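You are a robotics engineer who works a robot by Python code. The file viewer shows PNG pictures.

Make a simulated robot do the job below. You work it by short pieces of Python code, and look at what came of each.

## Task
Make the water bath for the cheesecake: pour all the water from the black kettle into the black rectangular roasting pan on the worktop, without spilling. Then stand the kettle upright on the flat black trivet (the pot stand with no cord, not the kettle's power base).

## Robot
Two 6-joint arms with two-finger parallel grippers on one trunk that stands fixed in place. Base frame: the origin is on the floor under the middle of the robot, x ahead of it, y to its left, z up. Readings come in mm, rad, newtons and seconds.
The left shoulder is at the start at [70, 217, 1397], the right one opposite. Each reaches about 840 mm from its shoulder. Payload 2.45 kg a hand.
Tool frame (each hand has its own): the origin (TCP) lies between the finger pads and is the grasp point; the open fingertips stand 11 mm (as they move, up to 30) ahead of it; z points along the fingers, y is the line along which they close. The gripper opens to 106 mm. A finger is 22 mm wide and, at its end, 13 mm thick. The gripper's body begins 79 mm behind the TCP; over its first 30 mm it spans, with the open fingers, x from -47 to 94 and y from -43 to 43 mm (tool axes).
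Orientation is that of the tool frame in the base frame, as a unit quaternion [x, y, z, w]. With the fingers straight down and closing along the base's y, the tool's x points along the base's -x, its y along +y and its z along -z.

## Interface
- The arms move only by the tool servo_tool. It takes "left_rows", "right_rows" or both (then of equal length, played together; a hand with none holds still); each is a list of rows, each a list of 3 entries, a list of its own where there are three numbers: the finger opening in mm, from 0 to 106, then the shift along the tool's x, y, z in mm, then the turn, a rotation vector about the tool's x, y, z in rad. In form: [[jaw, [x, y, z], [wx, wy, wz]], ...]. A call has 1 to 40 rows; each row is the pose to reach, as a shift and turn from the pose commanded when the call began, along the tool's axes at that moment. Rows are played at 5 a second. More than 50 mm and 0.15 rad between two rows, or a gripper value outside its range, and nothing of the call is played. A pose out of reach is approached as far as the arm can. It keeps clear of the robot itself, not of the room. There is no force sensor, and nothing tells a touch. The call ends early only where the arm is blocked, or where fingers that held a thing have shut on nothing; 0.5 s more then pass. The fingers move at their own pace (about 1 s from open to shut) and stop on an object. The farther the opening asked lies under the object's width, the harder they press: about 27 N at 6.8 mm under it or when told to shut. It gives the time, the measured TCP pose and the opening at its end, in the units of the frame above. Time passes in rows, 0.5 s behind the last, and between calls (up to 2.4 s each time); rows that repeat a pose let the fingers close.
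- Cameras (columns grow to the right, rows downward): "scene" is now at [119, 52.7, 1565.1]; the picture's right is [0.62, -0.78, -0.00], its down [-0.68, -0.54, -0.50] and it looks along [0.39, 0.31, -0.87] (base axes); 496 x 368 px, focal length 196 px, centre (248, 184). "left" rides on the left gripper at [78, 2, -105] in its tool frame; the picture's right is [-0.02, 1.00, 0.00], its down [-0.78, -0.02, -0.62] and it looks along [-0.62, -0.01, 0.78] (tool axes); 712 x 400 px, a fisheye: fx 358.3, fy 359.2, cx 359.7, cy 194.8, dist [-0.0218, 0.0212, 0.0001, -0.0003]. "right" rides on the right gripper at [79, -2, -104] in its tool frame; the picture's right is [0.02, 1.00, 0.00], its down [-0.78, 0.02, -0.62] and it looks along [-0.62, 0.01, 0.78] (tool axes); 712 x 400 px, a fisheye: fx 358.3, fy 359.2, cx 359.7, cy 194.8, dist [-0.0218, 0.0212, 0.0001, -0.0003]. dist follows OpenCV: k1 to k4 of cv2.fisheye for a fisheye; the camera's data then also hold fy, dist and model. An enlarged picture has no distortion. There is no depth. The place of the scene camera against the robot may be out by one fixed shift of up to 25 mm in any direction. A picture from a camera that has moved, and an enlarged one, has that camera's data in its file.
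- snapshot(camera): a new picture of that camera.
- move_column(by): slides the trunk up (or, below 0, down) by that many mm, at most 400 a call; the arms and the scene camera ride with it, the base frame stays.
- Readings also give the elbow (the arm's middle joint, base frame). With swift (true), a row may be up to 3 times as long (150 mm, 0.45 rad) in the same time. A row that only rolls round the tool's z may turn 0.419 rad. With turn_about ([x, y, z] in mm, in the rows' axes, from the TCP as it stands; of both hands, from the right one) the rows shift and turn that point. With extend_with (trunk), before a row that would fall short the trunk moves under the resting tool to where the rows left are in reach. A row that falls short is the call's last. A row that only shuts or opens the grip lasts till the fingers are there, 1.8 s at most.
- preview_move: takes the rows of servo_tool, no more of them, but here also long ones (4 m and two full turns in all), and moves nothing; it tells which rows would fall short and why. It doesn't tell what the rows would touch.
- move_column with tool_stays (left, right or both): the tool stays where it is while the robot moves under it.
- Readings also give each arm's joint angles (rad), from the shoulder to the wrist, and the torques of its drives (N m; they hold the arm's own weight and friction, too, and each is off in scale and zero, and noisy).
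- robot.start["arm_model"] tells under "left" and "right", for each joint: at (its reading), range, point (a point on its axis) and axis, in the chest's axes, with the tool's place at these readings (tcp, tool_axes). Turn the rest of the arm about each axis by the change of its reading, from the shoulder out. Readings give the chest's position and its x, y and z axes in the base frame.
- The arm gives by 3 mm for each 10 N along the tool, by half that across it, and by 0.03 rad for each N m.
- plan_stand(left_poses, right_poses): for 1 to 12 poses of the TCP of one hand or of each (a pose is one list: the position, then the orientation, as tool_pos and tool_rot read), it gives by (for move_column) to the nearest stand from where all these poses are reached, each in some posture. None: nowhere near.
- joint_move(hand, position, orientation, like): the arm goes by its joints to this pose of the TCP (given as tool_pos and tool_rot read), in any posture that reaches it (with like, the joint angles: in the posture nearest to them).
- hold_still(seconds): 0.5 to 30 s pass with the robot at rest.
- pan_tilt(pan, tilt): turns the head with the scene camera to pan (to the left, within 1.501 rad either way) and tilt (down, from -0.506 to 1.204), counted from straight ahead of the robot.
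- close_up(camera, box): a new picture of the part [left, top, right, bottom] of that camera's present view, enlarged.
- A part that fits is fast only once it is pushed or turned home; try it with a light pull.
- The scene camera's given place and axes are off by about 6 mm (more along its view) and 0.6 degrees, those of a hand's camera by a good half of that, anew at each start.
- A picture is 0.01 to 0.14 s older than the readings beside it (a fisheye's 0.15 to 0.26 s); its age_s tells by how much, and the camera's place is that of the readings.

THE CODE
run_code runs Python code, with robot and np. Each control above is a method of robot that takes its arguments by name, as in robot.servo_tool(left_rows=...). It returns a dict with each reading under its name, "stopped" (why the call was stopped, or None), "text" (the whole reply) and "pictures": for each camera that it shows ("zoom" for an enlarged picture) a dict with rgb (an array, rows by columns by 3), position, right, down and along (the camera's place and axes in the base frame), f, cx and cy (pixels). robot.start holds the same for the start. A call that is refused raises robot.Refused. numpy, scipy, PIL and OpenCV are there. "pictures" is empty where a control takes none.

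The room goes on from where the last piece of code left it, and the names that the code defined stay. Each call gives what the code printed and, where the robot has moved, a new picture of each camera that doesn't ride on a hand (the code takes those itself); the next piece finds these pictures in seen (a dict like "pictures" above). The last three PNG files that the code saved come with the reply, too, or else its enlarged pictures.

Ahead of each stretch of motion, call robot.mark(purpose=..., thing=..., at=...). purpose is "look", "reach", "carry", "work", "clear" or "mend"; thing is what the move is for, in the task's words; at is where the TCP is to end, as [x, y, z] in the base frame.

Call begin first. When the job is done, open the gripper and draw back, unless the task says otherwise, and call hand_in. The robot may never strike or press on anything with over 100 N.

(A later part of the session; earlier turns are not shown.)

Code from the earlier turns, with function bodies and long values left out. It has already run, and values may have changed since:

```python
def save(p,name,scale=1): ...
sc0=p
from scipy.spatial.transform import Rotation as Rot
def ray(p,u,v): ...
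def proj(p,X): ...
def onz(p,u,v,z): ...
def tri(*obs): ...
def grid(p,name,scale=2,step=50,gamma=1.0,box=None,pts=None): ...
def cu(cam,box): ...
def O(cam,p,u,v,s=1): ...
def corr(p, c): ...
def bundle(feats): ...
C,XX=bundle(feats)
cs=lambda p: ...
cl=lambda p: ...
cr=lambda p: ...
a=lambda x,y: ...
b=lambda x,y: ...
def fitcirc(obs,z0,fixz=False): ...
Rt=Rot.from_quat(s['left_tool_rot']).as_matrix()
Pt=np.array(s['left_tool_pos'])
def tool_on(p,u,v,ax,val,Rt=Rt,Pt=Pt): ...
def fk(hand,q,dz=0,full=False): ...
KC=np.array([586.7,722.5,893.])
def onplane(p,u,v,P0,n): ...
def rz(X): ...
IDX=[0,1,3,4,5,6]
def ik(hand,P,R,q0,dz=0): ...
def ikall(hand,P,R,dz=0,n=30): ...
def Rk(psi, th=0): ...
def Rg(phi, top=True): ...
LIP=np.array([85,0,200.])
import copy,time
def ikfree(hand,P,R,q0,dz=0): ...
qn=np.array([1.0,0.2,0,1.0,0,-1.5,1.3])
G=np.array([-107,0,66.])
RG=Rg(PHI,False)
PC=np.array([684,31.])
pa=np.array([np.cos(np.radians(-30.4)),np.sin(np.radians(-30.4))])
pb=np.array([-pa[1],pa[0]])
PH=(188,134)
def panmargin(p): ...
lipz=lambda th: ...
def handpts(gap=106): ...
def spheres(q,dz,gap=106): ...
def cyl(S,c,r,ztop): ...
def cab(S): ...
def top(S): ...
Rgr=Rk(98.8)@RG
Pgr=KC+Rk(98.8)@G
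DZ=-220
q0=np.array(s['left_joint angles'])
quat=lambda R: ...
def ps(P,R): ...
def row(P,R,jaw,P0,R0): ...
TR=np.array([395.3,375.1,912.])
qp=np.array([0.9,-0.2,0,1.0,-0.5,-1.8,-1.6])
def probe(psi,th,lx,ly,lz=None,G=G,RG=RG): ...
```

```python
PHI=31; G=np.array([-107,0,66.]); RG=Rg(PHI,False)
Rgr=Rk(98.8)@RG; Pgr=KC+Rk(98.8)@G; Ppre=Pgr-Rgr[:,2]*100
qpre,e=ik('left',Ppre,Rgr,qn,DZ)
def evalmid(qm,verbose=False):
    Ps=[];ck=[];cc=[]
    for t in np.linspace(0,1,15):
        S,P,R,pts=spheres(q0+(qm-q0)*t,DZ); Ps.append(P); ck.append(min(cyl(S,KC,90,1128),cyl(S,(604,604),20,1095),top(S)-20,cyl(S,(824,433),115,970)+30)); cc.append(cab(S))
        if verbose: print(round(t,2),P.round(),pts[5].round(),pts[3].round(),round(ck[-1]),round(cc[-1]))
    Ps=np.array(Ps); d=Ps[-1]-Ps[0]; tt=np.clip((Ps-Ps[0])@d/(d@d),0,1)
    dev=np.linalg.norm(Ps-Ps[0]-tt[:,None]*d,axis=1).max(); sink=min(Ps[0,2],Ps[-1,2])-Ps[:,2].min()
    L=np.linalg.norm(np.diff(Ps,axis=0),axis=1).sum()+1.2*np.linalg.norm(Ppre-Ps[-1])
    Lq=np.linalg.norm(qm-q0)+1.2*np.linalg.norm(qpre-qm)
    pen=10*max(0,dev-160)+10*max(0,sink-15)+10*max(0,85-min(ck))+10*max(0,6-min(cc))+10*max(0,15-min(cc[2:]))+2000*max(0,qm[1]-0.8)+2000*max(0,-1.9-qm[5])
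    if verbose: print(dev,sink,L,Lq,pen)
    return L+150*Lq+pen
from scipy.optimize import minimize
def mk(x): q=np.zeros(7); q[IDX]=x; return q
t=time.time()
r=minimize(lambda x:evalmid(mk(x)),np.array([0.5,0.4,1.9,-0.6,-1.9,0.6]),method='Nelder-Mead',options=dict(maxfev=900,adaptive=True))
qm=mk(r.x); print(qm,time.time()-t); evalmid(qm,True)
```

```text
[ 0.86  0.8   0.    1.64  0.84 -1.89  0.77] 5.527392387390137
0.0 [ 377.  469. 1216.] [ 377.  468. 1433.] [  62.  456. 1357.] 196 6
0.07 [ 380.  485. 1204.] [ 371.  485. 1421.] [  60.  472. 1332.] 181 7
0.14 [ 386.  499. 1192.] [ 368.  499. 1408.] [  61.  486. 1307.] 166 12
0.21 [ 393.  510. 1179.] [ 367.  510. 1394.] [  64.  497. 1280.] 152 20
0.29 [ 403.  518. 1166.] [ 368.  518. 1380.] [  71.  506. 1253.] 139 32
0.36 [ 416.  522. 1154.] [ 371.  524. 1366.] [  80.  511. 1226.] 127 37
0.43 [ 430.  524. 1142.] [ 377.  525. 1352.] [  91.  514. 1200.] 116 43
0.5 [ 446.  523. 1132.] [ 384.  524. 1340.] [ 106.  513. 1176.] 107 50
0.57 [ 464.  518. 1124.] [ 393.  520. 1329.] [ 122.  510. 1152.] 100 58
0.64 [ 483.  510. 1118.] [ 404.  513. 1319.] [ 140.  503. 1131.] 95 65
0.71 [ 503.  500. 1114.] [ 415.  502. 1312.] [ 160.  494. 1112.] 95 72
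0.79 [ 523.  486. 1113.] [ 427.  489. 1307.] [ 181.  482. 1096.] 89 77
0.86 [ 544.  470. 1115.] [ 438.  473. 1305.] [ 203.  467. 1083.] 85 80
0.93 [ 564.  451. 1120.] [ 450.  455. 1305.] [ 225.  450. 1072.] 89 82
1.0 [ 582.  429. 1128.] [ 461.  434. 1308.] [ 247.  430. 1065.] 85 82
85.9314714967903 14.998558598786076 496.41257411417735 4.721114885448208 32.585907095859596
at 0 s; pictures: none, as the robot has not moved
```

```python
robot.mark(purpose='reach',thing='black kettle',at=Pgr.tolist())
last=robot.move_column(by=-210)
print(last['text'])
l1=robot.snapshot(camera='left')['pictures']['left']; save(l1,'a.png',1.5)
r1=robot.snapshot(camera='right')['pictures']['right']; save(r1,'b.png',1.5)
```

```text
time: 3.0
left_tool_pos: [381.7, 469.7, 1224.7]
left_tool_rot: [0.001, 1.0, -0.001, 0.0]
left_finger_gap: 106.0
left_joint angles: [0.204, 2.215, 0.0, 1.607, 2.22, -1.751, 0.03]
left_joint torques: [6.55, 11.9, 0.12, -5.29, -0.02, -0.01, 0.22]
left_elbow: [61.7, 456.8, 1369.2]
right_tool_pos: [641.4, -216.9, 942.3]
right_tool_rot: [0.0, 1.0, -0.001, -0.001]
right_finger_gap: 106.1
right_joint angles: [0.986, 0.0, 0.0, 1.035, -0.002, -2.021, 0.0]
right_joint torques: [16.99, 1.22, 0.79, 8.84, 0.14, 0.1, -0.06]
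right_elbow: [336.4, -216.1, 1045.1]
trunk travel left (down, up): [-660.0, 280.0]
chest position: [2.6, 0.9, 1186.0]
chest axes: [[1.0, 0.0, -0.0033], [0.0, 1.0, -0.001], [0.0033, 0.001, 1.0]]
head pan, tilt: [0.67, 1.047]
at 3 s; pictures: scene, a.png, b.png
```

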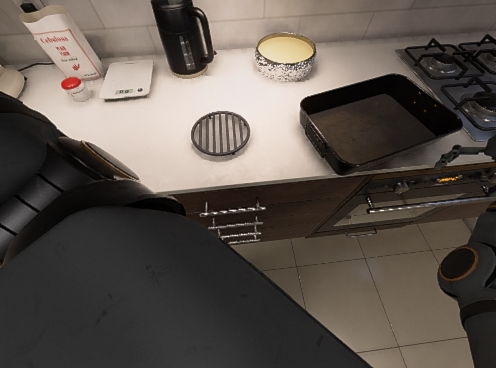

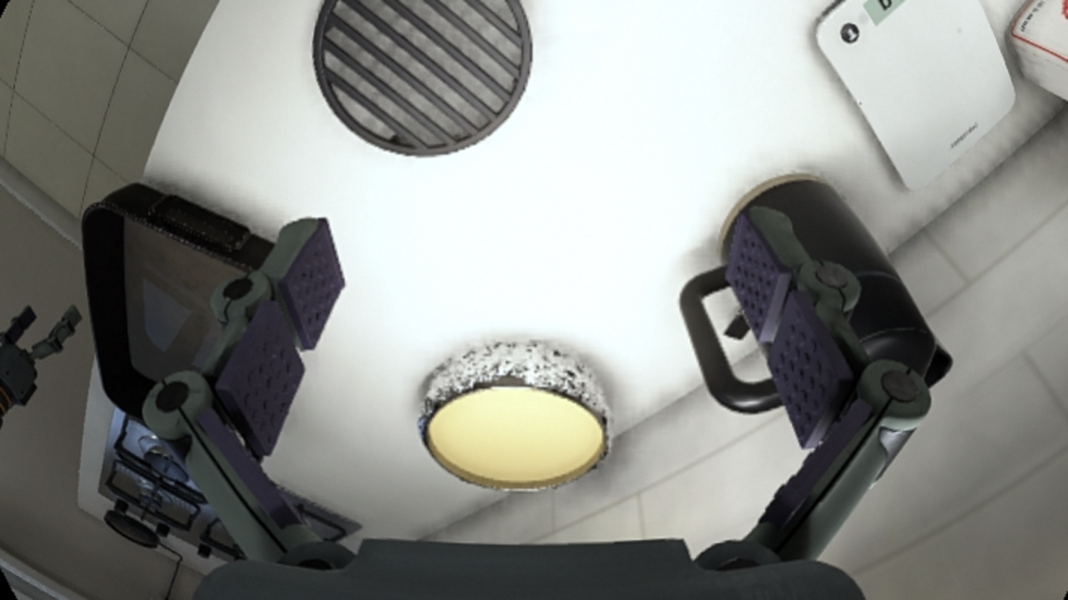

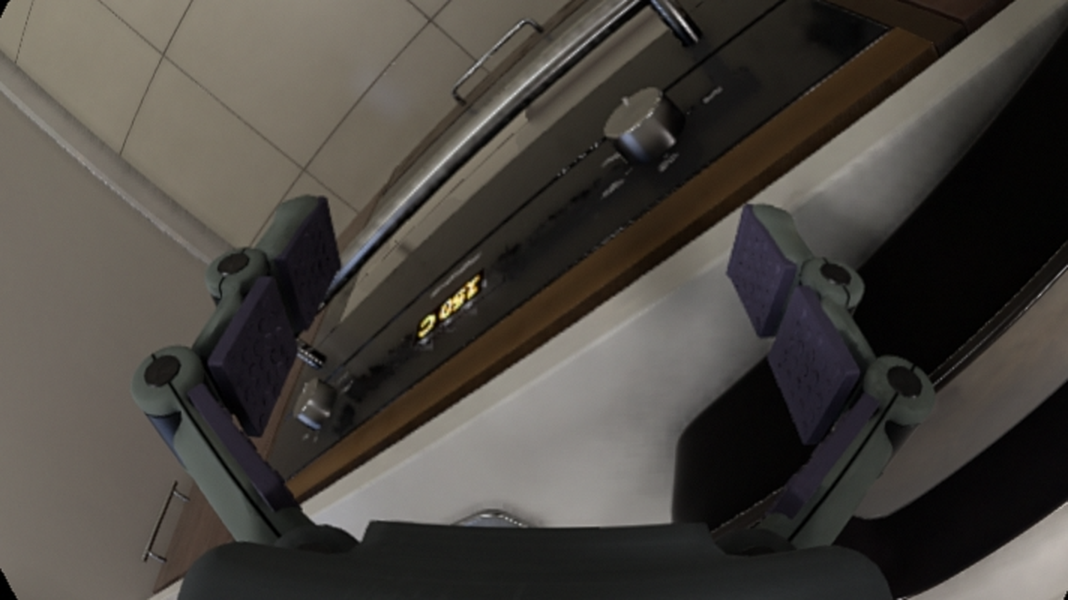

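```python
zl1=cu('left',[440,110,640,290]); grid(zl1,'a.png',1.4,50,0.6)
zs1=cu('scene',[140,0,235,85]); grid(zs1,'b.png',2.4,50,0.6)
zl1t=cu('left',[200,0,365,115]); zs1t=cu('scene',[180,102,260,166]); sc1=seen['scene']
DZ=-210; q0=np.array(last['left_joint angles'])
qm=np.array([0.82,0.74,0,1.62,0.70,-1.88,0.78]); evalmid(qm,True)
Pm,Rm=fk('left',qm,DZ); Rm=Rot.from_matrix(Rm).as_matrix()
robot.mark(purpose='reach',thing='black kettle',at=Pgr.tolist())
try:
    last=robot.joint_move(hand='left',position=Pm.tolist(),orientation=quat(Rm),like=qm.tolist())
    print(last['text'])
    l2=robot.snapshot(camera='left')['pictures']['left']; save(l2,'c.png',1.5)
except robot.Refused as ex: print('refused',ex)
```

```text
0.0 [ 378.  469. 1228.] [ 377.  469. 1445.] [  63.  454. 1369.] 200 1
0.07 [ 381.  488. 1214.] [ 372.  487. 1431.] [  61.  472. 1343.] 183 -1
0.14 [ 387.  504. 1200.] [ 370.  502. 1416.] [  62.  487. 1316.] 166 3
0.21 [ 395.  517. 1184.] [ 370.  514. 1400.] [  66.  498. 1288.] 149 14
0.29 [ 405.  526. 1169.] [ 372.  523. 1383.] [  73.  507. 1260.] 134 26
0.36 [ 418.  533. 1154.] [ 376.  528. 1366.] [  83.  512. 1232.] 120 32
0.43 [ 433.  535. 1139.] [ 383.  530. 1350.] [  95.  514. 1204.] 108 40
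0.5 [ 450.  534. 1126.] [ 392.  528. 1335.] [ 109.  513. 1178.] 98 50
0.57 [ 469.  530. 1115.] [ 402.  523. 1322.] [ 126.  508. 1153.] 90 61
0.64 [ 489.  522. 1106.] [ 414.  515. 1310.] [ 145.  500. 1131.] 85 70
0.71 [ 510.  511. 1100.] [ 427.  503. 1300.] [ 165.  489. 1111.] 84 76
0.79 [ 531.  497. 1096.] [ 440.  488. 1293.] [ 186.  475. 1093.] 82 81
0.86 [ 552.  479. 1096.] [ 454.  470. 1289.] [ 208.  459. 1079.] 77 86
0.93 [ 572.  459. 1098.] [ 467.  450. 1287.] [ 229.  439. 1067.] 81 91
1.0 [ 592.  437. 1104.] [ 479.  426. 1289.] [ 251.  417. 1059.] 79 95
94.861059453648 8.482395221534489 497.2564393572221 4.683888405280886 268.19873436031435
time: 5.5
left_tool_pos: [591.6, 435.9, 1104.6]
left_tool_rot: [-0.363, 0.891, -0.078, 0.261]
left_finger_gap: 106.0
left_joint angles: [-0.312, 2.393, 0.0, 1.637, 2.251, -0.665, 0.899]
left_joint torques: [11.95, 9.42, 0.02, -6.85, -0.1, 0.75, 0.19]
left_elbow: [163.9, 417.2, 1386.1]
right_tool_pos: [641.7, -216.7, 941.9]
right_tool_rot: [0.0, 1.0, -0.001, -0.001]
right_finger_gap: 106.1
right_joint angles: [0.986, 0.0, 0.0, 1.035, -0.002, -2.019, 0.0]
right_joint torques: [16.05, 0.4, 0.81, 8.75, 0.09, 0.1, 0.02]
right_elbow: [336.2, -217.5, 1049.7]
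trunk travel left (down, up): [-660.0, 280.0]
chest position: [2.9, 0.8, 1186.3]
chest axes: [[1.0, -0.0001, -0.0035], [0.0001, 1.0, -0.001], [0.0035, 0.001, 1.0]]
head pan, tilt: [0.67, 1.047]
at 6 s; pictures: scene, a.png, b.png, c.png
```

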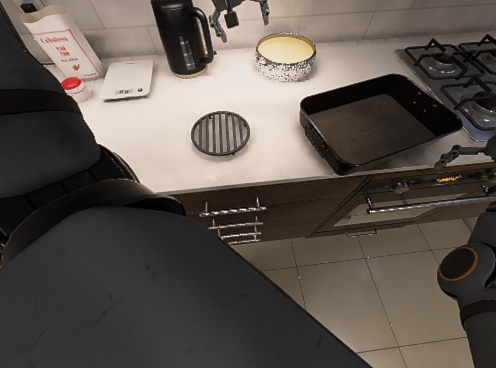

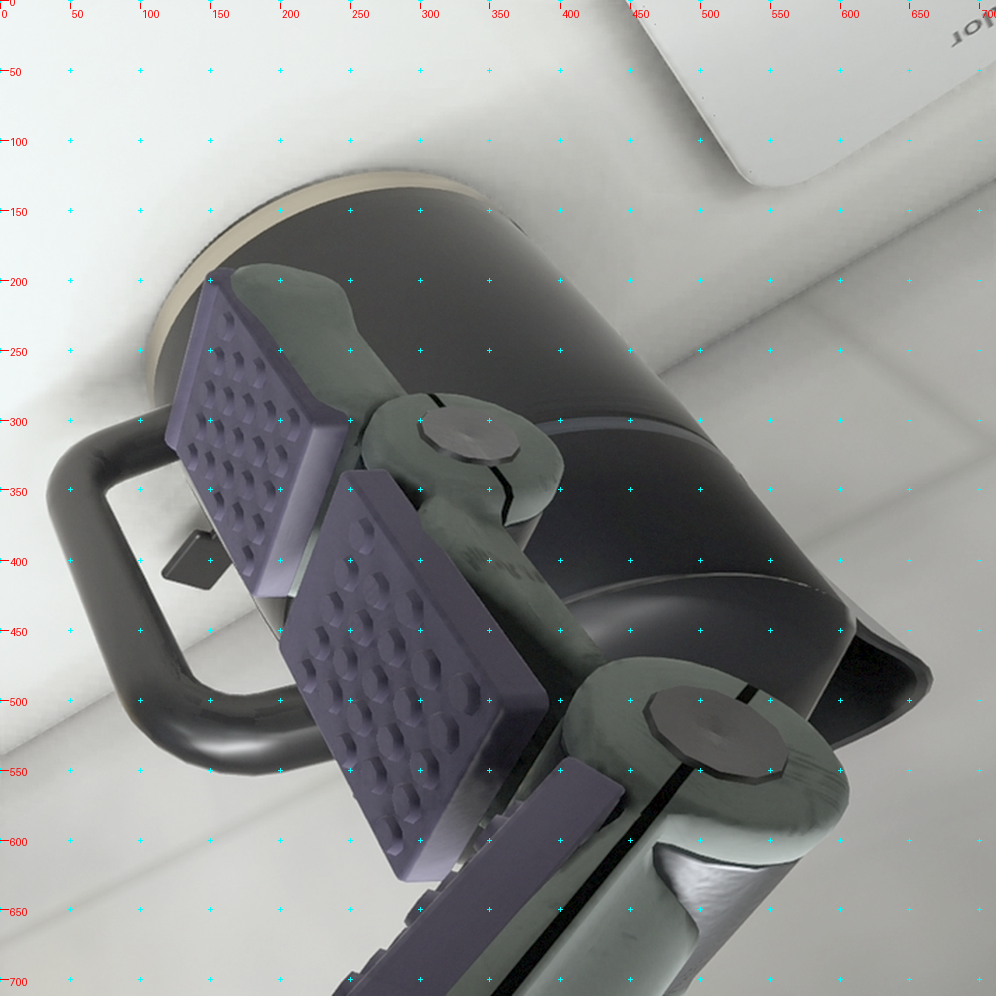

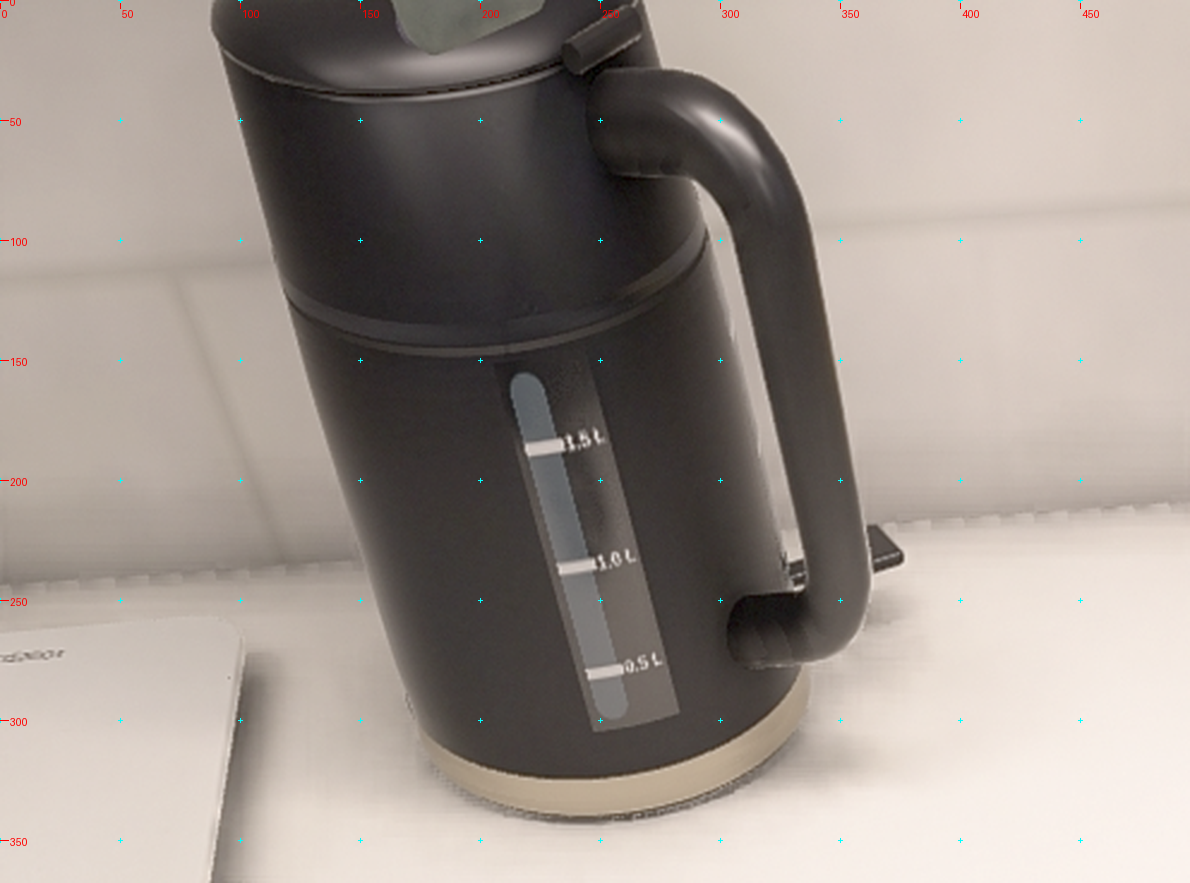

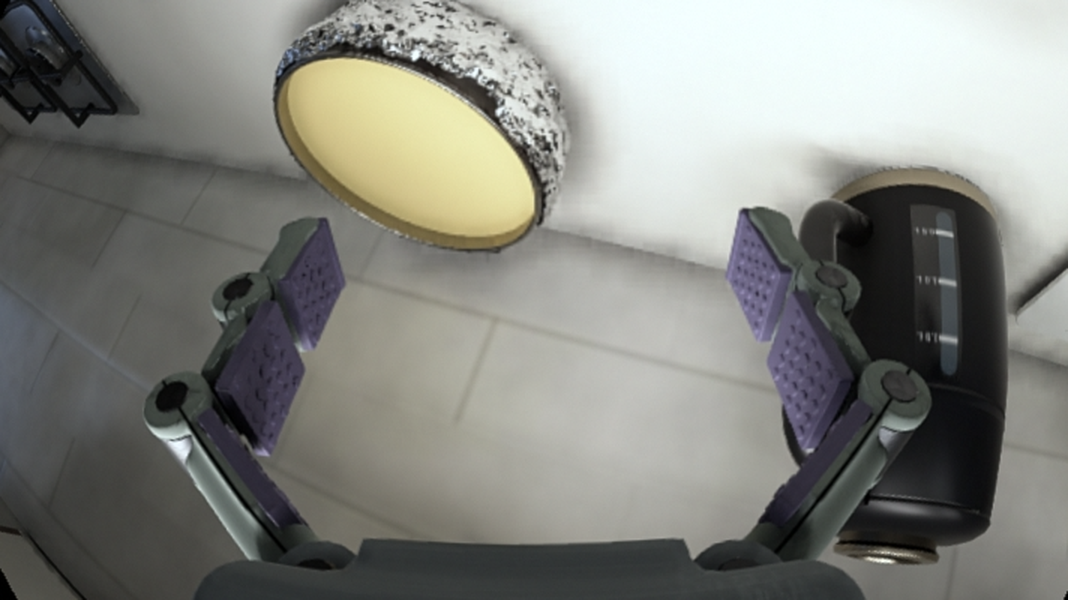

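```python
zl2=cu('left',[510,100,690,390])
q0=np.array(last['left_joint angles']); print(fk('left',q0,-211)[0],last['left_tool_pos'])
qpre,e=ik('left',Ppre,Rgr,qn,DZ); print(qpre)
def evalmid(qm,verbose=False,need=65):
    Ps=[];ck=[];cc=[]
    for t in np.linspace(0,1,15):
        S,P,R,pts=spheres(q0+(qm-q0)*t,DZ); Ps.append(P); ck.append(min(cyl(S,KC,75,1128),cyl(S,(604,604),15,1095),top(S)-10,cyl(S,(824,433),115,970)+20)); cc.append(cab(S))
        if verbose: print(round(t,2),P.round(),pts[5].round(),pts[3].round(),round(ck[-1]),round(cc[-1]))
    Ps=np.array(Ps); d=Ps[-1]-Ps[0]; tt=np.clip((Ps-Ps[0])@d/(d@d),0,1)
    dev=np.linalg.norm(Ps-Ps[0]-tt[:,None]*d,axis=1).max(); sink=min(Ps[0,2],Ps[-1,2])-Ps[:,2].min()
    L=np.linalg.norm(np.diff(Ps,axis=0),axis=1).sum()+1.2*np.linalg.norm(Ppre-Ps[-1])
    Lq=np.linalg.norm(qm-q0)+1.2*np.linalg.norm(qpre-qm)
    pen=10*max(0,dev-170)+10*max(0,sink-25)+10*max(0,need-min(ck))+10*max(0,75-min(cc))+4000*max(0,qm[1]-0.48)+4000*max(0,-1.72-qm[5])
    if verbose: print(dev,sink,L,Lq,pen)
    return L+150*Lq+pen
res=[]
for x0 in ([0.5,0.4,1.7,-0.6,-1.5,1.0],[0.7,0.45,1.5,0.3,-1.6,1.0],[0.4,0.45,1.9,0.6,-1.4,1.0]):
    r=minimize(lambda x:evalmid(mk(x)),np.array(x0),method='Nelder-Mead',options=dict(maxfev=900,adaptive=True)); res.append((r.fun,mk(r.x))); print(res[-1])
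qm=min(res,key=lambda t:t[0])[1]; evalmid(qm,True)
print('direct'); evalmid(qpre,True)
```

```text
[ 588.59  435.83 1107.03] [591.6, 435.9, 1104.6]
[ 1.02  0.25  0.    0.81 -0.91 -1.69  1.32]
(np.float64(1504.7471541482485), array([ 0.71,  0.48,  0.  ,  1.6 ,  0.2 , -1.71,  1.21]))
(np.float64(1473.2683410986594), array([ 0.73,  0.48,  0.  ,  1.58,  0.19, -1.72,  1.13]))
(np.float64(1476.9175483184413), array([ 0.73,  0.48,  0.  ,  1.58,  0.18, -1.71,  1.11]))
0.0 [ 589.  436. 1108.] [ 475.  425. 1293.] [ 165.  419. 1386.] 102 94
0.07 [ 574.  469. 1110.] [ 459.  454. 1294.] [ 143.  447. 1364.] 81 88
0.14 [ 562.  498. 1107.] [ 445.  479. 1289.] [ 124.  470. 1336.] 69 86
0.21 [ 551.  522. 1100.] [ 433.  500. 1280.] [ 110.  489. 1304.] 65 89
0.29 [ 544.  542. 1088.] [ 424.  516. 1267.] [ 101.  503. 1268.] 67 96
0.36 [ 541.  557. 1074.] [ 420.  526. 1252.] [  97.  511. 1230.] 56 107
0.43 [ 541.  565. 1059.] [ 420.  530. 1236.] [  99.  514. 1192.] 46 119
0.5 [ 546.  568. 1044.] [ 424.  528. 1220.] [ 107.  511. 1155.] 41 130
0.57 [ 554.  565. 1031.] [ 432.  521. 1205.] [ 121.  503. 1119.] 41 142
0.64 [ 566.  556. 1020.] [ 444.  508. 1193.] [ 139.  490. 1087.] 49 152
0.71 [ 580.  540. 1012.] [ 459.  489. 1185.] [ 162.  471. 1060.] 42 160
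0.79 [ 596.  519. 1010.] [ 476.  465. 1182.] [ 187.  447. 1038.] 44 165
0.86 [ 611.  493. 1012.] [ 493.  436. 1185.] [ 214.  420. 1022.] 52 167
0.93 [ 626.  462. 1021.] [ 510.  403. 1194.] [ 242.  388. 1013.] 43 167
1.0 [ 639.  426. 1035.] [ 524.  366. 1208.] [ 268.  354. 1011.] 41 164
152.37301114073531 25.07918931934455 496.0977546552399 4.878289011641613 245.4272346971777
direct
0.0 [ 589.  436. 1108.] [ 475.  425. 1293.] [ 165.  419. 1386.] 102 94
0.07 [ 583.  501. 1134.] [ 457.  471. 1309.] [ 139.  450. 1362.] 52 70
0.14 [ 570.  567. 1149.] [ 438.  516. 1314.] [ 117.  475. 1330.] 34 54
0.21 [ 553.  629. 1152.] [ 420.  556. 1307.] [ 102.  495. 1292.] 4 49
0.29 [ 533.  684. 1142.] [ 406.  589. 1290.] [  95.  508. 1251.] 8 57
0.36 [ 514.  728. 1120.] [ 399.  615. 1265.] [  96.  514. 1209.] -10 68
0.43 [ 499.  760. 1089.] [ 400.  632. 1233.] [ 106.  513. 1167.] -38 90
0.5 [ 490.  777. 1053.] [ 410.  638. 1199.] [ 124.  505. 1129.] -46 119
0.57 [ 490.  779. 1016.] [ 430.  632. 1165.] [ 148.  490. 1095.] -44 150
0.64 [498. 766. 984.] [ 459.  614. 1134.] [ 177.  469. 1069.] -59 179
0.71 [514. 739. 960.] [ 495.  583. 1111.] [ 210.  442. 1050.] -71 202
0.79 [536. 700. 949.] [ 535.  541. 1096.] [ 244.  410. 1040.] -74 216
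0.86 [563. 652. 953.] [ 576.  487. 1093.] [ 277.  373. 1039.] -21 220
0.93 [591. 595. 974.] [ 614.  422. 1102.] [ 307.  332. 1047.] 21 214
1.0 [ 616.  532. 1011.] [ 645.  348. 1122.] [ 332.  289. 1063.] 50 202
278.8495916737405 61.554653852842534 760.9975147391798 4.27846147582634 3104.0609343426504
at 6 s; pictures: 073_zoom.png
```

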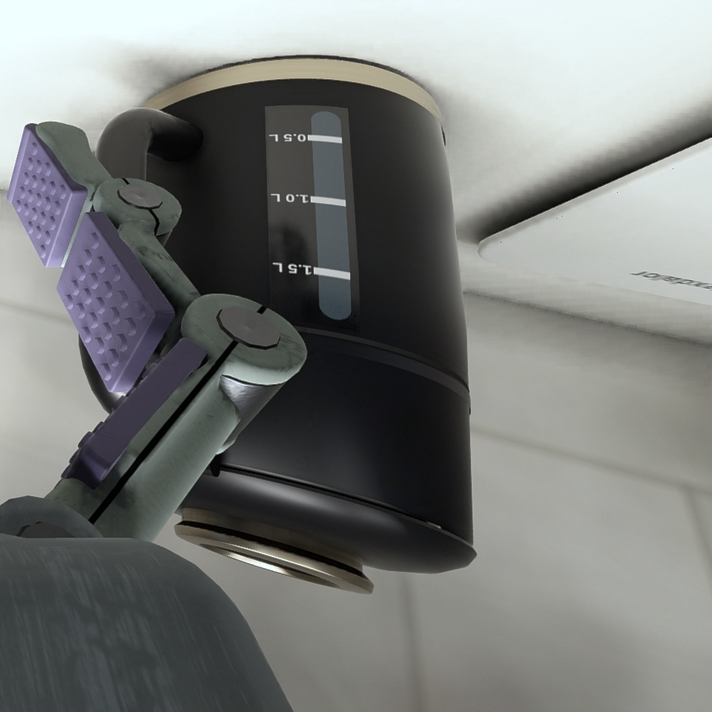

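```python
def panclr(S):
    d=S[:,:2]-PC; h=np.hypot(np.maximum(abs(d@pa)-PH[0]-15,0),np.maximum(abs(d@pb)-PH[1],0))
    return (np.hypot(h,np.maximum(S[:,2]-967,0))-S[:,3]).min()
def clr(S): return min(cyl(S,KC,75,1128),cyl(S,(604,604),15,1095)),min(top(S),cyl(S,TR,90,914),cyl(S,(824,433),115,970),panclr(S)),cab(S)
def evalmid(qm,verbose=False,need=85):
    Ps=[];cs_=[]
    for t in np.linspace(0,1,15):
        S,P,R,pts=spheres(q0+(qm-q0)*t,DZ); Ps.append(P); cs_.append(clr(S))
        if verbose: print(round(t,2),P.round(),pts[5].round(),pts[3].round(),np.round(cs_[-1]))
    c=np.min(cs_,0)
    Ps=np.array(Ps); d=Ps[-1]-Ps[0]; tt=np.clip((Ps-Ps[0])@d/(d@d),0,1)
    dev=np.linalg.norm(Ps-Ps[0]-tt[:,None]*d,axis=1).max(); sink=min(Ps[0,2],Ps[-1,2])-Ps[:,2].min()
    L=np.linalg.norm(np.diff(Ps,axis=0),axis=1).sum()+1.2*np.linalg.norm(Ppre-Ps[-1])
    Lq=np.linalg.norm(qm-q0)+1.2*np.linalg.norm(qpre-qm)
    pen=10*max(0,dev-170)+10*max(0,sink-30)+10*max(0,need-c[0])+10*max(0,60-c[1])+10*max(0,75-c[2])+4000*max(0,qm[1]-0.5)+4000*max(0,-1.76-qm[5])
    if verbose: print(dev,sink,L,Lq,pen)
    return L+150*Lq+pen
res=[]
for x0 in ([0.73,0.48,1.58,0.5,-1.7,1.1],[0.8,0.5,1.8,0.6,-1.7,0.5],[0.8,0.5,1.9,0.2,-1.7,1.3],[0.9,0.5,1.5,1.0,-1.7,1.3]):
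    r=minimize(lambda x:evalmid(mk(x)),np.array(x0),method='Nelder-Mead',options=dict(maxfev=900,adaptive=True)); res.append((r.fun,mk(r.x))); print(res[-1])
qm=min(res,key=lambda t:t[0])[1]; evalmid(qm,True)
Pm,Rm=fk('left',qm,DZ); Rm=Rot.from_matrix(Rm).as_matrix(); print(Rm)
def cur(): return np.array(last['left_tool_pos']),Rot.from_quat(last['left_tool_rot']).as_matrix()
print(robot.preview_move(left_rows=[row(Pm,Rm,106,*cur())])['text'])
print(ikall('left',Pm,Rm,DZ))
```

```text
(np.float64(1554.7859424773696), array([ 0.63,  0.5 ,  0.  ,  1.76,  0.41, -1.76,  1.35]))
(np.float64(1500.2037138879723), array([ 0.85,  0.5 ,  0.  ,  1.96,  0.54, -1.76,  0.55]))
(np.float64(1415.8457760642739), array([ 0.85,  0.5 ,  0.  ,  1.96,  0.15, -1.76,  1.84]))
(np.float64(1387.876548899892), array([ 0.85,  0.5 ,  0.  ,  1.86,  0.41, -1.76,  1.39]))
0.0 [ 589.  436. 1108.] [ 475.  425. 1293.] [ 165.  419. 1386.] [102. 167.  94.]
0.07 [ 571.  459. 1109.] [ 457.  449. 1293.] [ 142.  447. 1365.] [ 91. 174.  92.]
0.14 [ 557.  477. 1106.] [ 442.  468. 1290.] [ 122.  470. 1338.] [ 88. 170.  93.]
0.21 [ 547.  490. 1100.] [ 430.  482. 1283.] [ 107.  489. 1306.] [ 87. 164.  97.]
0.29 [ 542.  498. 1093.] [ 421.  490. 1274.] [  98.  502. 1271.] [ 88. 155. 103.]
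0.36 [ 541.  501. 1086.] [ 417.  493. 1264.] [  95.  511. 1234.] [ 87. 147. 111.]
0.43 [ 544.  499. 1081.] [ 416.  491. 1256.] [  98.  514. 1196.] [ 86. 140. 119.]
0.5 [ 552.  493. 1078.] [ 418.  484. 1249.] [ 108.  512. 1160.] [ 85. 136. 127.]
0.57 [ 563.  482. 1079.] [ 423.  472. 1245.] [ 124.  504. 1126.] [ 86. 134. 133.]
0.64 [ 575.  468. 1084.] [ 430.  456. 1245.] [ 145.  491. 1096.] [ 91. 136. 137.]
0.71 [ 589.  450. 1094.] [ 438.  436. 1249.] [ 170.  473. 1072.] [102. 112. 139.]
0.79 [ 602.  428. 1109.] [ 445.  412. 1258.] [ 198.  451. 1053.] [121.  93. 138.]
0.86 [ 614.  404. 1130.] [ 451.  386. 1272.] [ 228.  424. 1041.] [145.  81. 134.]
0.93 [ 622.  378. 1154.] [ 454.  358. 1290.] [ 257.  393. 1035.] [174.  66. 131.]
1.0 [ 626.  349. 1183.] [ 453.  329. 1312.] [ 286.  359. 1037.] [209.  60. 124.]
83.74467275690965 29.99851320356288 608.675212115694 5.194673075149867 0.00037551171816474493
[[-0.11 -0.6   0.8 ]
 [-0.95  0.29  0.09]
 [-0.29 -0.75 -0.6 ]]
left hand would fall short: row 1 (row 1: joint 2 at its end (1 is at the shoulder); short by 20.0 mm and 0.105 rad; another posture of the arm reaches the last pose; with extend_with the robot looks for a place from which the rows are in reach)
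[array([ 0.85,  0.5 ,  0.  ,  1.86,  0.41, -1.76,  1.39])]
at 6 s; pictures: scene
```

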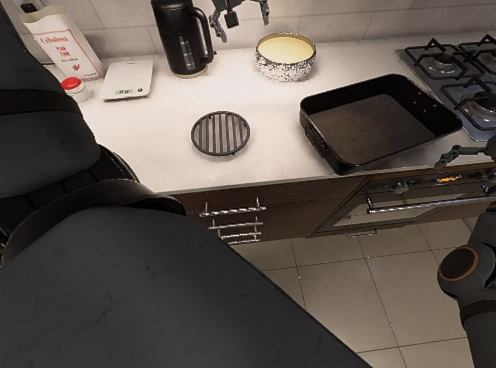

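```python
qm=np.array([0.78,0.49,0,1.80,0.40,-1.75,1.35]); evalmid(qm,True)
Pm,Rm=fk('left',qm,DZ); Rm=Rot.from_matrix(Rm).as_matrix()
c=np.min([clr(spheres(q0+(qm-q0)*t,DZ)[0]) for t in np.linspace(0,1,20)],0); print(c)
assert c[0]>75 and c[1]>45
robot.mark(purpose='reach',thing='black kettle',at=Pgr.tolist())
try:
    last=robot.joint_move(hand='left',position=Pm.tolist(),orientation=quat(Rm),like=qm.tolist())
    print(last['text'])
    l3=robot.snapshot(camera='left')['pictures']['left']; save(l3,'c.png',1.5)
except robot.Refused as ex: print('refused',ex)
```

```text
0.0 [ 589.  436. 1108.] [ 475.  425. 1293.] [ 165.  419. 1386.] [102. 167.  94.]
0.07 [ 572.  461. 1108.] [ 458.  450. 1292.] [ 143.  447. 1364.] [ 89. 173.  92.]
0.14 [ 558.  481. 1103.] [ 443.  471. 1287.] [ 123.  470. 1337.] [ 85. 168.  93.]
0.21 [ 547.  496. 1095.] [ 431.  486. 1278.] [ 109.  489. 1305.] [ 84. 159.  97.]
0.29 [ 541.  506. 1086.] [ 423.  496. 1268.] [ 100.  503. 1270.] [ 84. 149. 105.]
0.36 [ 539.  510. 1076.] [ 419.  500. 1256.] [  96.  511. 1232.] [ 84. 138. 114.]
0.43 [ 542.  510. 1067.] [ 418.  500. 1244.] [  99.  514. 1194.] [ 82. 127. 124.]
0.5 [ 549.  505. 1059.] [ 421.  493. 1235.] [ 108.  512. 1157.] [ 80. 118. 133.]
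0.57 [ 559.  495. 1055.] [ 428.  482. 1227.] [ 122.  504. 1123.] [ 80. 113. 141.]
0.64 [ 572.  481. 1055.] [ 436.  467. 1224.] [ 142.  490. 1091.] [ 84. 111. 147.]
0.71 [ 586.  463. 1060.] [ 446.  447. 1224.] [ 165.  472. 1065.] [ 93. 105. 151.]
0.79 [ 601.  441. 1069.] [ 456.  423. 1229.] [ 192.  449. 1045.] [110.  85. 152.]
0.86 [ 614.  416. 1084.] [ 465.  396. 1240.] [ 220.  422. 1030.] [134.  70. 152.]
0.93 [ 625.  387. 1103.] [ 472.  367. 1255.] [ 248.  391. 1023.] [164.  58. 147.]
1.0 [ 633.  356. 1127.] [ 476.  336. 1275.] [ 276.  357. 1022.] [198.  47. 142.]
96.89360927194566 52.92192721376364 568.5514372697929 5.120767667523675 406.769742174409
[80.02 47.17 91.81]
refused it found no way there; nothing moved
at 6 s; pictures: scene
```

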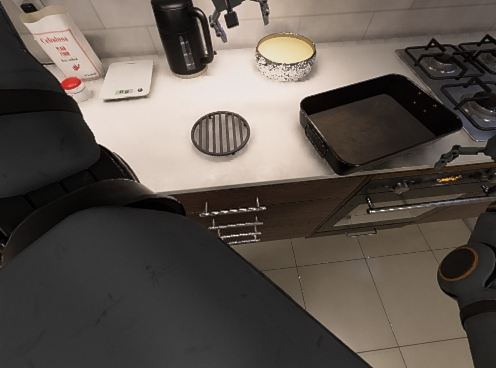

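```python
qm=min(res,key=lambda t:t[0])[1]
Pm,Rm=fk('left',qm,DZ); Rm=Rot.from_matrix(Rm).as_matrix()
try:
    last=robot.joint_move(hand='left',position=Pm.tolist(),orientation=quat(Rm),like=qm.tolist())
    print(last['text'])
    l3=robot.snapshot(camera='left')['pictures']['left']; save(l3,'c.png',1.5)
except robot.Refused as ex: print('refused',ex)
```

```text
refused it found no way there; nothing moved
at 6 s; pictures: scene
```

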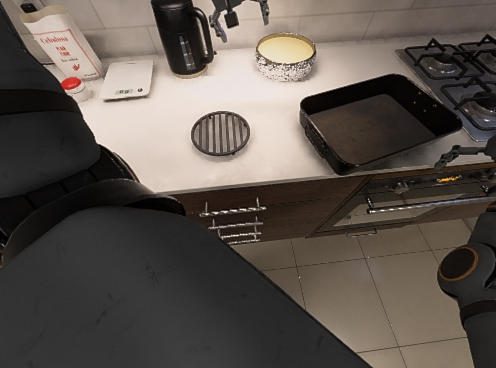

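```python
sc2=seen['scene']
E=np.array([fk('left',q0+(qm-q0)*t,DZ,True)[2][3] for t in np.linspace(0,1,30)])
F=E.copy(); F[:,2]=893
grid(cs(sc0),'a.png',2.2,0,0.7,pts=[(E,(255,0,0)),(F,(0,255,0))])
grid(cs(sc2),'b.png',2.2,0,0.7,pts=[(E,(255,0,0)),(F,(0,255,0))])
zw=cu('left',[356,0,712,400]); grid(cl(zw),'c.png',1.3,0,0.8)
```

```text
at 6 s; pictures: a.png, b.png, c.png
```

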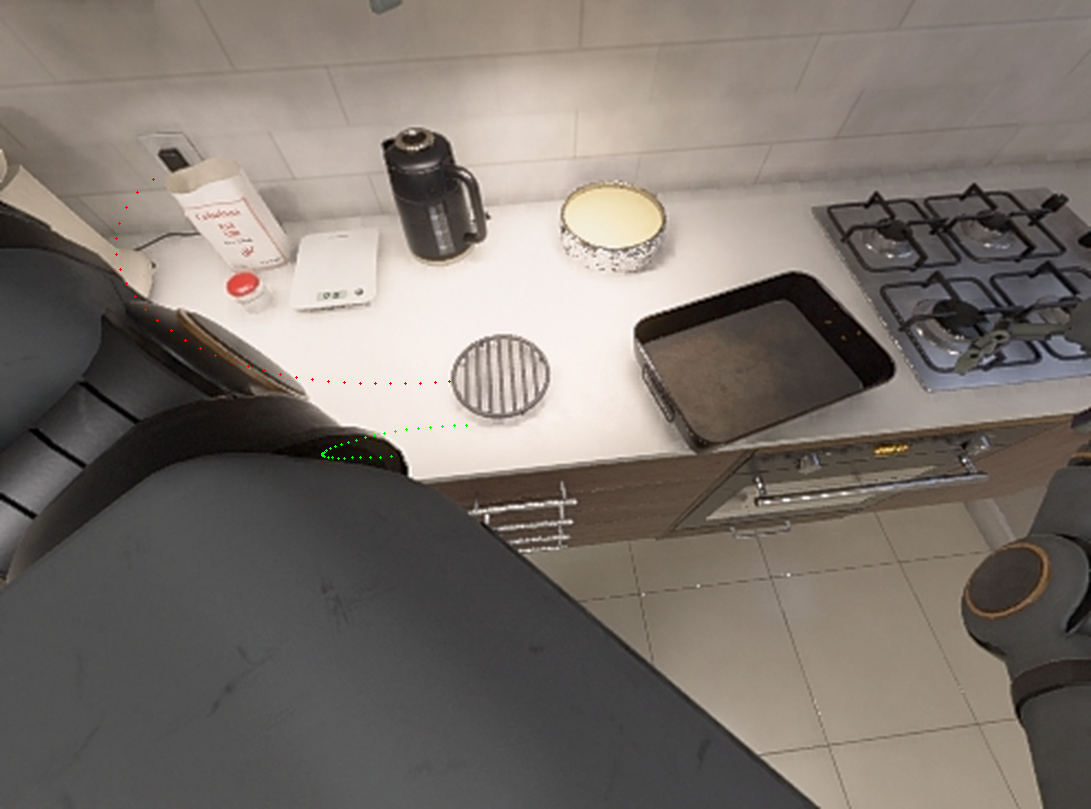

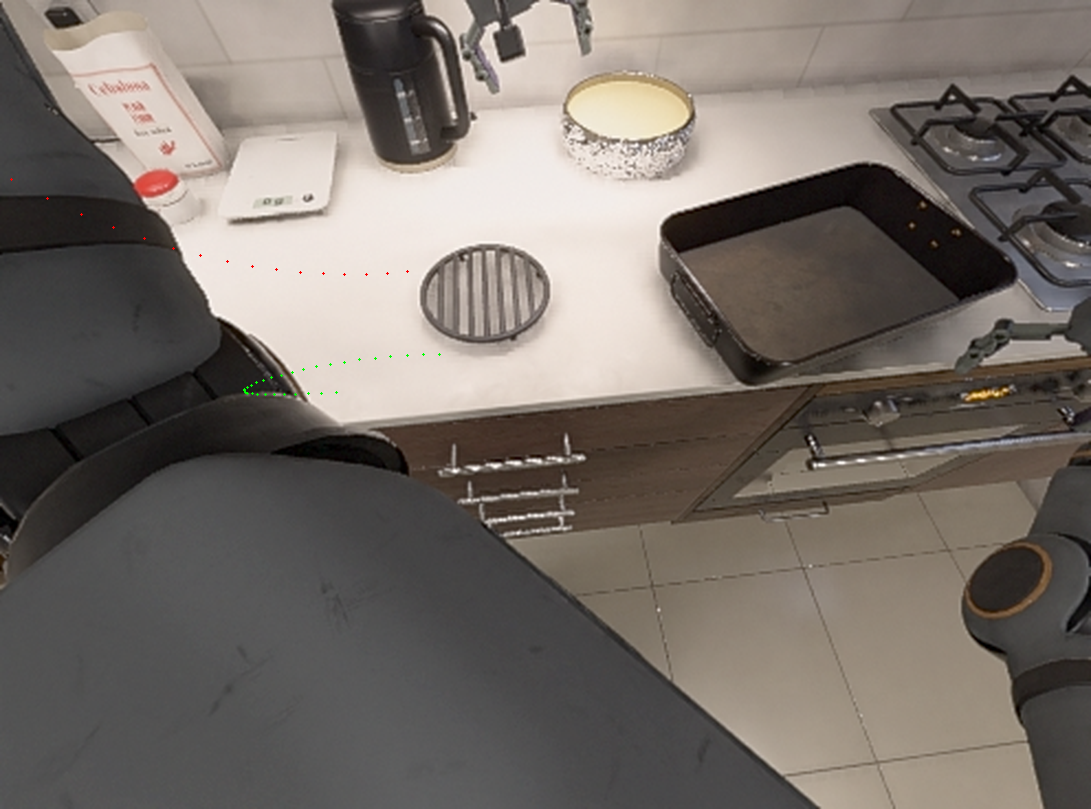

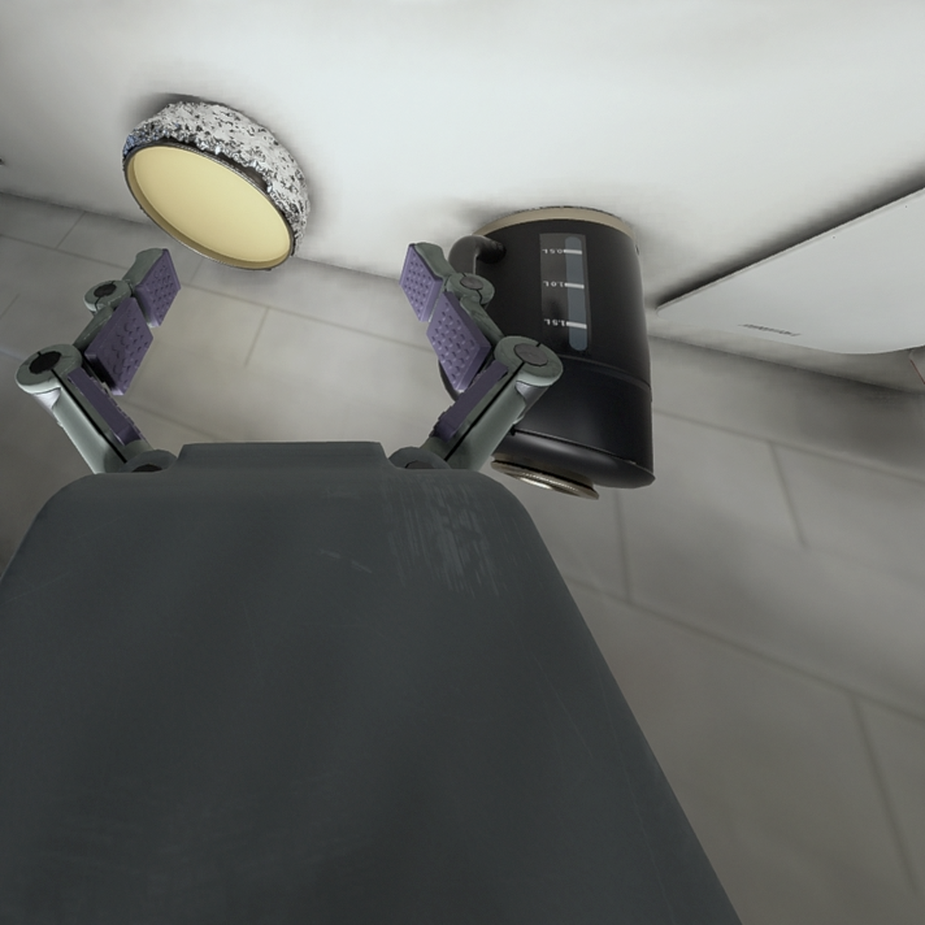

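```python
def evalmid(qm,verbose=False,need=85):
    Ps=[];cs_=[]
    for t in np.linspace(0,1,12):
        S,P,R,pts=spheres(q0+(qm-q0)*t,DZ); Ps.append(P); cs_.append(clr(S))
        if verbose: print(round(t,2),P.round(),pts[5].round(),pts[3].round(),np.round(cs_[-1]))
    c=np.min(cs_,0)
    Ps=np.array(Ps); d=Ps[-1]-Ps[0]; tt=np.clip((Ps-Ps[0])@d/(d@d),0,1)
    dev=np.linalg.norm(Ps-Ps[0]-tt[:,None]*d,axis=1).max(); sink=min(Ps[0,2],Ps[-1,2])-Ps[:,2].min()
    L=np.linalg.norm(np.diff(Ps,axis=0),axis=1).sum()+1.2*np.linalg.norm(Ppre-Ps[-1])
    Lq=np.linalg.norm(qm-q0)+1.2*np.linalg.norm(qpre-qm)
    pen=10*max(0,dev-170)+10*max(0,sink-5)+10*max(0,need-c[0])+10*max(0,70-c[1])+10*max(0,75-c[2])+4000*max(0,qm[1]-1.15)+4000*max(0,-1.5-qm[5])+10*max(0,P[2]+45-pts[3][2])
    if verbose: print(dev,sink,L,Lq,pen)
    return L+150*Lq+pen
res=[]
for x0 in ([0.4,1.15,1.7,1.0,-1.4,1.1],[0.3,1.15,1.8,0.5,-1.2,1.1]):
    r=minimize(lambda x:evalmid(mk(x)),np.array(x0),method='Nelder-Mead',options=dict(maxfev=900,adaptive=True)); res.append((r.fun,mk(r.x))); print(res[-1])
qm=min(res,key=lambda t:t[0])[1]; evalmid(qm,True)
Pm,Rm=fk('left',qm,DZ); Rm=Rot.from_matrix(Rm).as_matrix(); print(Rm)
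print(ikall('left',Pm,Rm,DZ))
```

```text
(np.float64(994.6489240863174), array([ 0.31,  1.15,  0.  ,  1.81,  0.84, -1.39,  1.43]))
(np.float64(1017.106891020437), array([ 0.23,  1.15,  0.  ,  1.89,  0.59, -1.5 ,  1.14]))
0.0 [ 589.  436. 1108.] [ 475.  425. 1293.] [ 165.  419. 1386.] [102. 167.  94.]
0.09 [ 573.  457. 1102.] [ 461.  445. 1288.] [ 148.  442. 1368.] [ 92. 168.  96.]
0.18 [ 559.  475. 1095.] [ 449.  461. 1281.] [ 132.  463. 1346.] [ 88. 161.  99.]
0.27 [ 548.  490. 1085.] [ 439.  474. 1272.] [ 119.  480. 1320.] [ 88. 151. 105.]
0.36 [ 540.  502. 1075.] [ 431.  482. 1261.] [ 109.  494. 1293.] [ 89. 141. 113.]
0.45 [ 536.  510. 1064.] [ 425.  487. 1249.] [ 102.  504. 1263.] [ 90. 130. 122.]
0.55 [ 534.  515. 1054.] [ 421.  489. 1238.] [  98.  511. 1231.] [ 91. 119. 133.]
0.64 [ 535.  517. 1045.] [ 420.  486. 1227.] [  99.  514. 1200.] [ 90. 109. 143.]
0.73 [ 540.  516. 1038.] [ 421.  480. 1217.] [ 103.  513. 1168.] [ 88. 101. 153.]
0.82 [ 546.  512. 1034.] [ 424.  471. 1208.] [ 110.  508. 1137.] [ 86.  94. 163.]
0.91 [ 554.  506. 1032.] [ 429.  459. 1202.] [ 122.  500. 1108.] [ 85.  91. 171.]
1.0 [ 563.  497. 1033.] [ 434.  444. 1199.] [ 136.  488. 1081.] [ 86.  90. 177.]
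43.288457411627675 1.0715639022405412 245.4186078197905 4.994868775110179 0
[[-0.18 -0.78  0.6 ]
 [-0.89  0.39  0.24]
 [-0.42 -0.49 -0.77]]
[array([ 0.31,  1.15,  0.  ,  1.81,  0.84, -1.39,  1.43]), array([-0.25,  1.99,  0.  ,  1.81,  1.32, -0.72,  1.83]), array([-0.25,  1.99,  0.  ,  1.81, -1.82,  0.72, -1.31])]
at 6 s; pictures: none, as the robot has not moved
```

```python
try:
    last=robot.joint_move(hand='left',position=Pm.tolist(),orientation=quat(Rm),like=qm.tolist())
    print(last['text'])
    l3=robot.snapshot(camera='left')['pictures']['left']; save(l3,'c.png',1.5)
except robot.Refused as ex: print('refused',ex)
```

```text
time: 8.1
left_tool_pos: [565.3, 495.7, 1032.1]
left_tool_rot: [-0.547, 0.765, -0.079, 0.331]
left_finger_gap: 106.0
left_joint angles: [0.304, 1.176, 0.0, 1.824, 0.866, -1.384, 1.452]
left_joint torques: [10.19, 12.11, 0.13, 1.91, -0.48, 0.82, 0.19]
left_elbow: [133.3, 490.8, 1085.1]
right_tool_pos: [641.9, -215.9, 940.4]
right_tool_rot: [0.0, 1.0, -0.001, -0.001]
right_finger_gap: 106.1
right_joint angles: [0.986, 0.0, 0.0, 1.035, -0.002, -2.019, 0.0]
right_joint torques: [16.04, 0.31, 1.22, 8.59, 0.11, 0.09, -0.06]
right_elbow: [335.7, -214.1, 1045.8]
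trunk travel left (down, up): [-660.0, 280.0]
chest position: [2.9, 1.1, 1185.9]
chest axes: [[1.0, 0.0, -0.0036], [0.0, 1.0, -0.0012], [0.0036, 0.0012, 1.0]]
head pan, tilt: [0.67, 1.047]
at 8 s; pictures: scene, c.png
```

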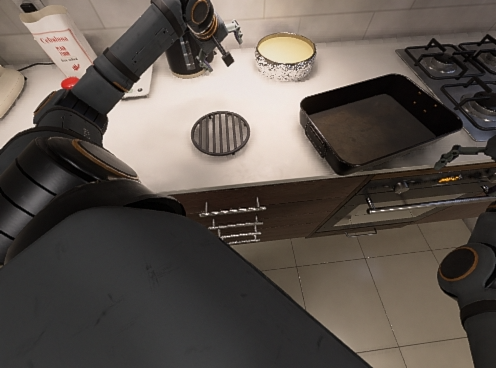

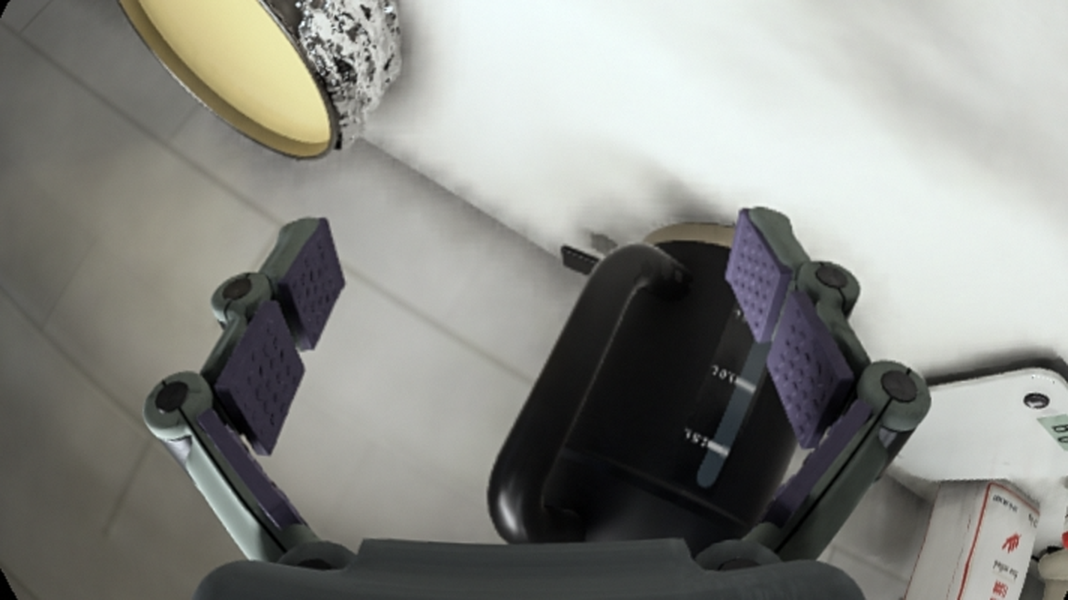

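```python
zl3=cu('left',[310,130,560,370])
HL=np.array([[74,934],[96,940],[113,949],[121.7,965],[122,1000],[120.5,1042],[117,1068],[103,1082.5],[85,1082],[63,1078]])-[0,893]
def rbody(h): return 77.4+(62.2-77.4)*(h-12)/(203.6-12)
def kpts(P,R):
    an=np.linspace(0,2*np.pi,60,endpoint=False); L=[]
    for r,h in [(77.4,12),(62.2,203.6),(32,228)]: L+=[[r*np.cos(t),r*np.sin(t),h] for t in an]
    H=[]
    for A,B in zip(HL[:-1],HL[1:]): H+=[[-(A[0]+(B[0]-A[0])*t),0,A[1]+(B[1]-A[1])*t] for t in np.linspace(0,1,5)]
    return [(np.array(L)@R.T+P,(255,0,0)),(np.array(H+[LIP])@R.T+P,(0,255,0))]
ex=[(np.array([XX[k] for k in ('g1','g2','g3','g4')]),(255,255,0))]
grid(cl(zl1),'a.png',1.4,0,0.6,pts=kpts(KC,Rk(98.8))+ex)
grid(cl(zl2),'b.png',1.6,50,0.55,pts=kpts(KC,Rk(98.8))+ex)
grid(cl(zl3),'c.png',1.6,50,0.5,pts=kpts(KC,Rk(98.8))+ex)
```

```text
at 8 s; pictures: a.png, b.png, c.png
```

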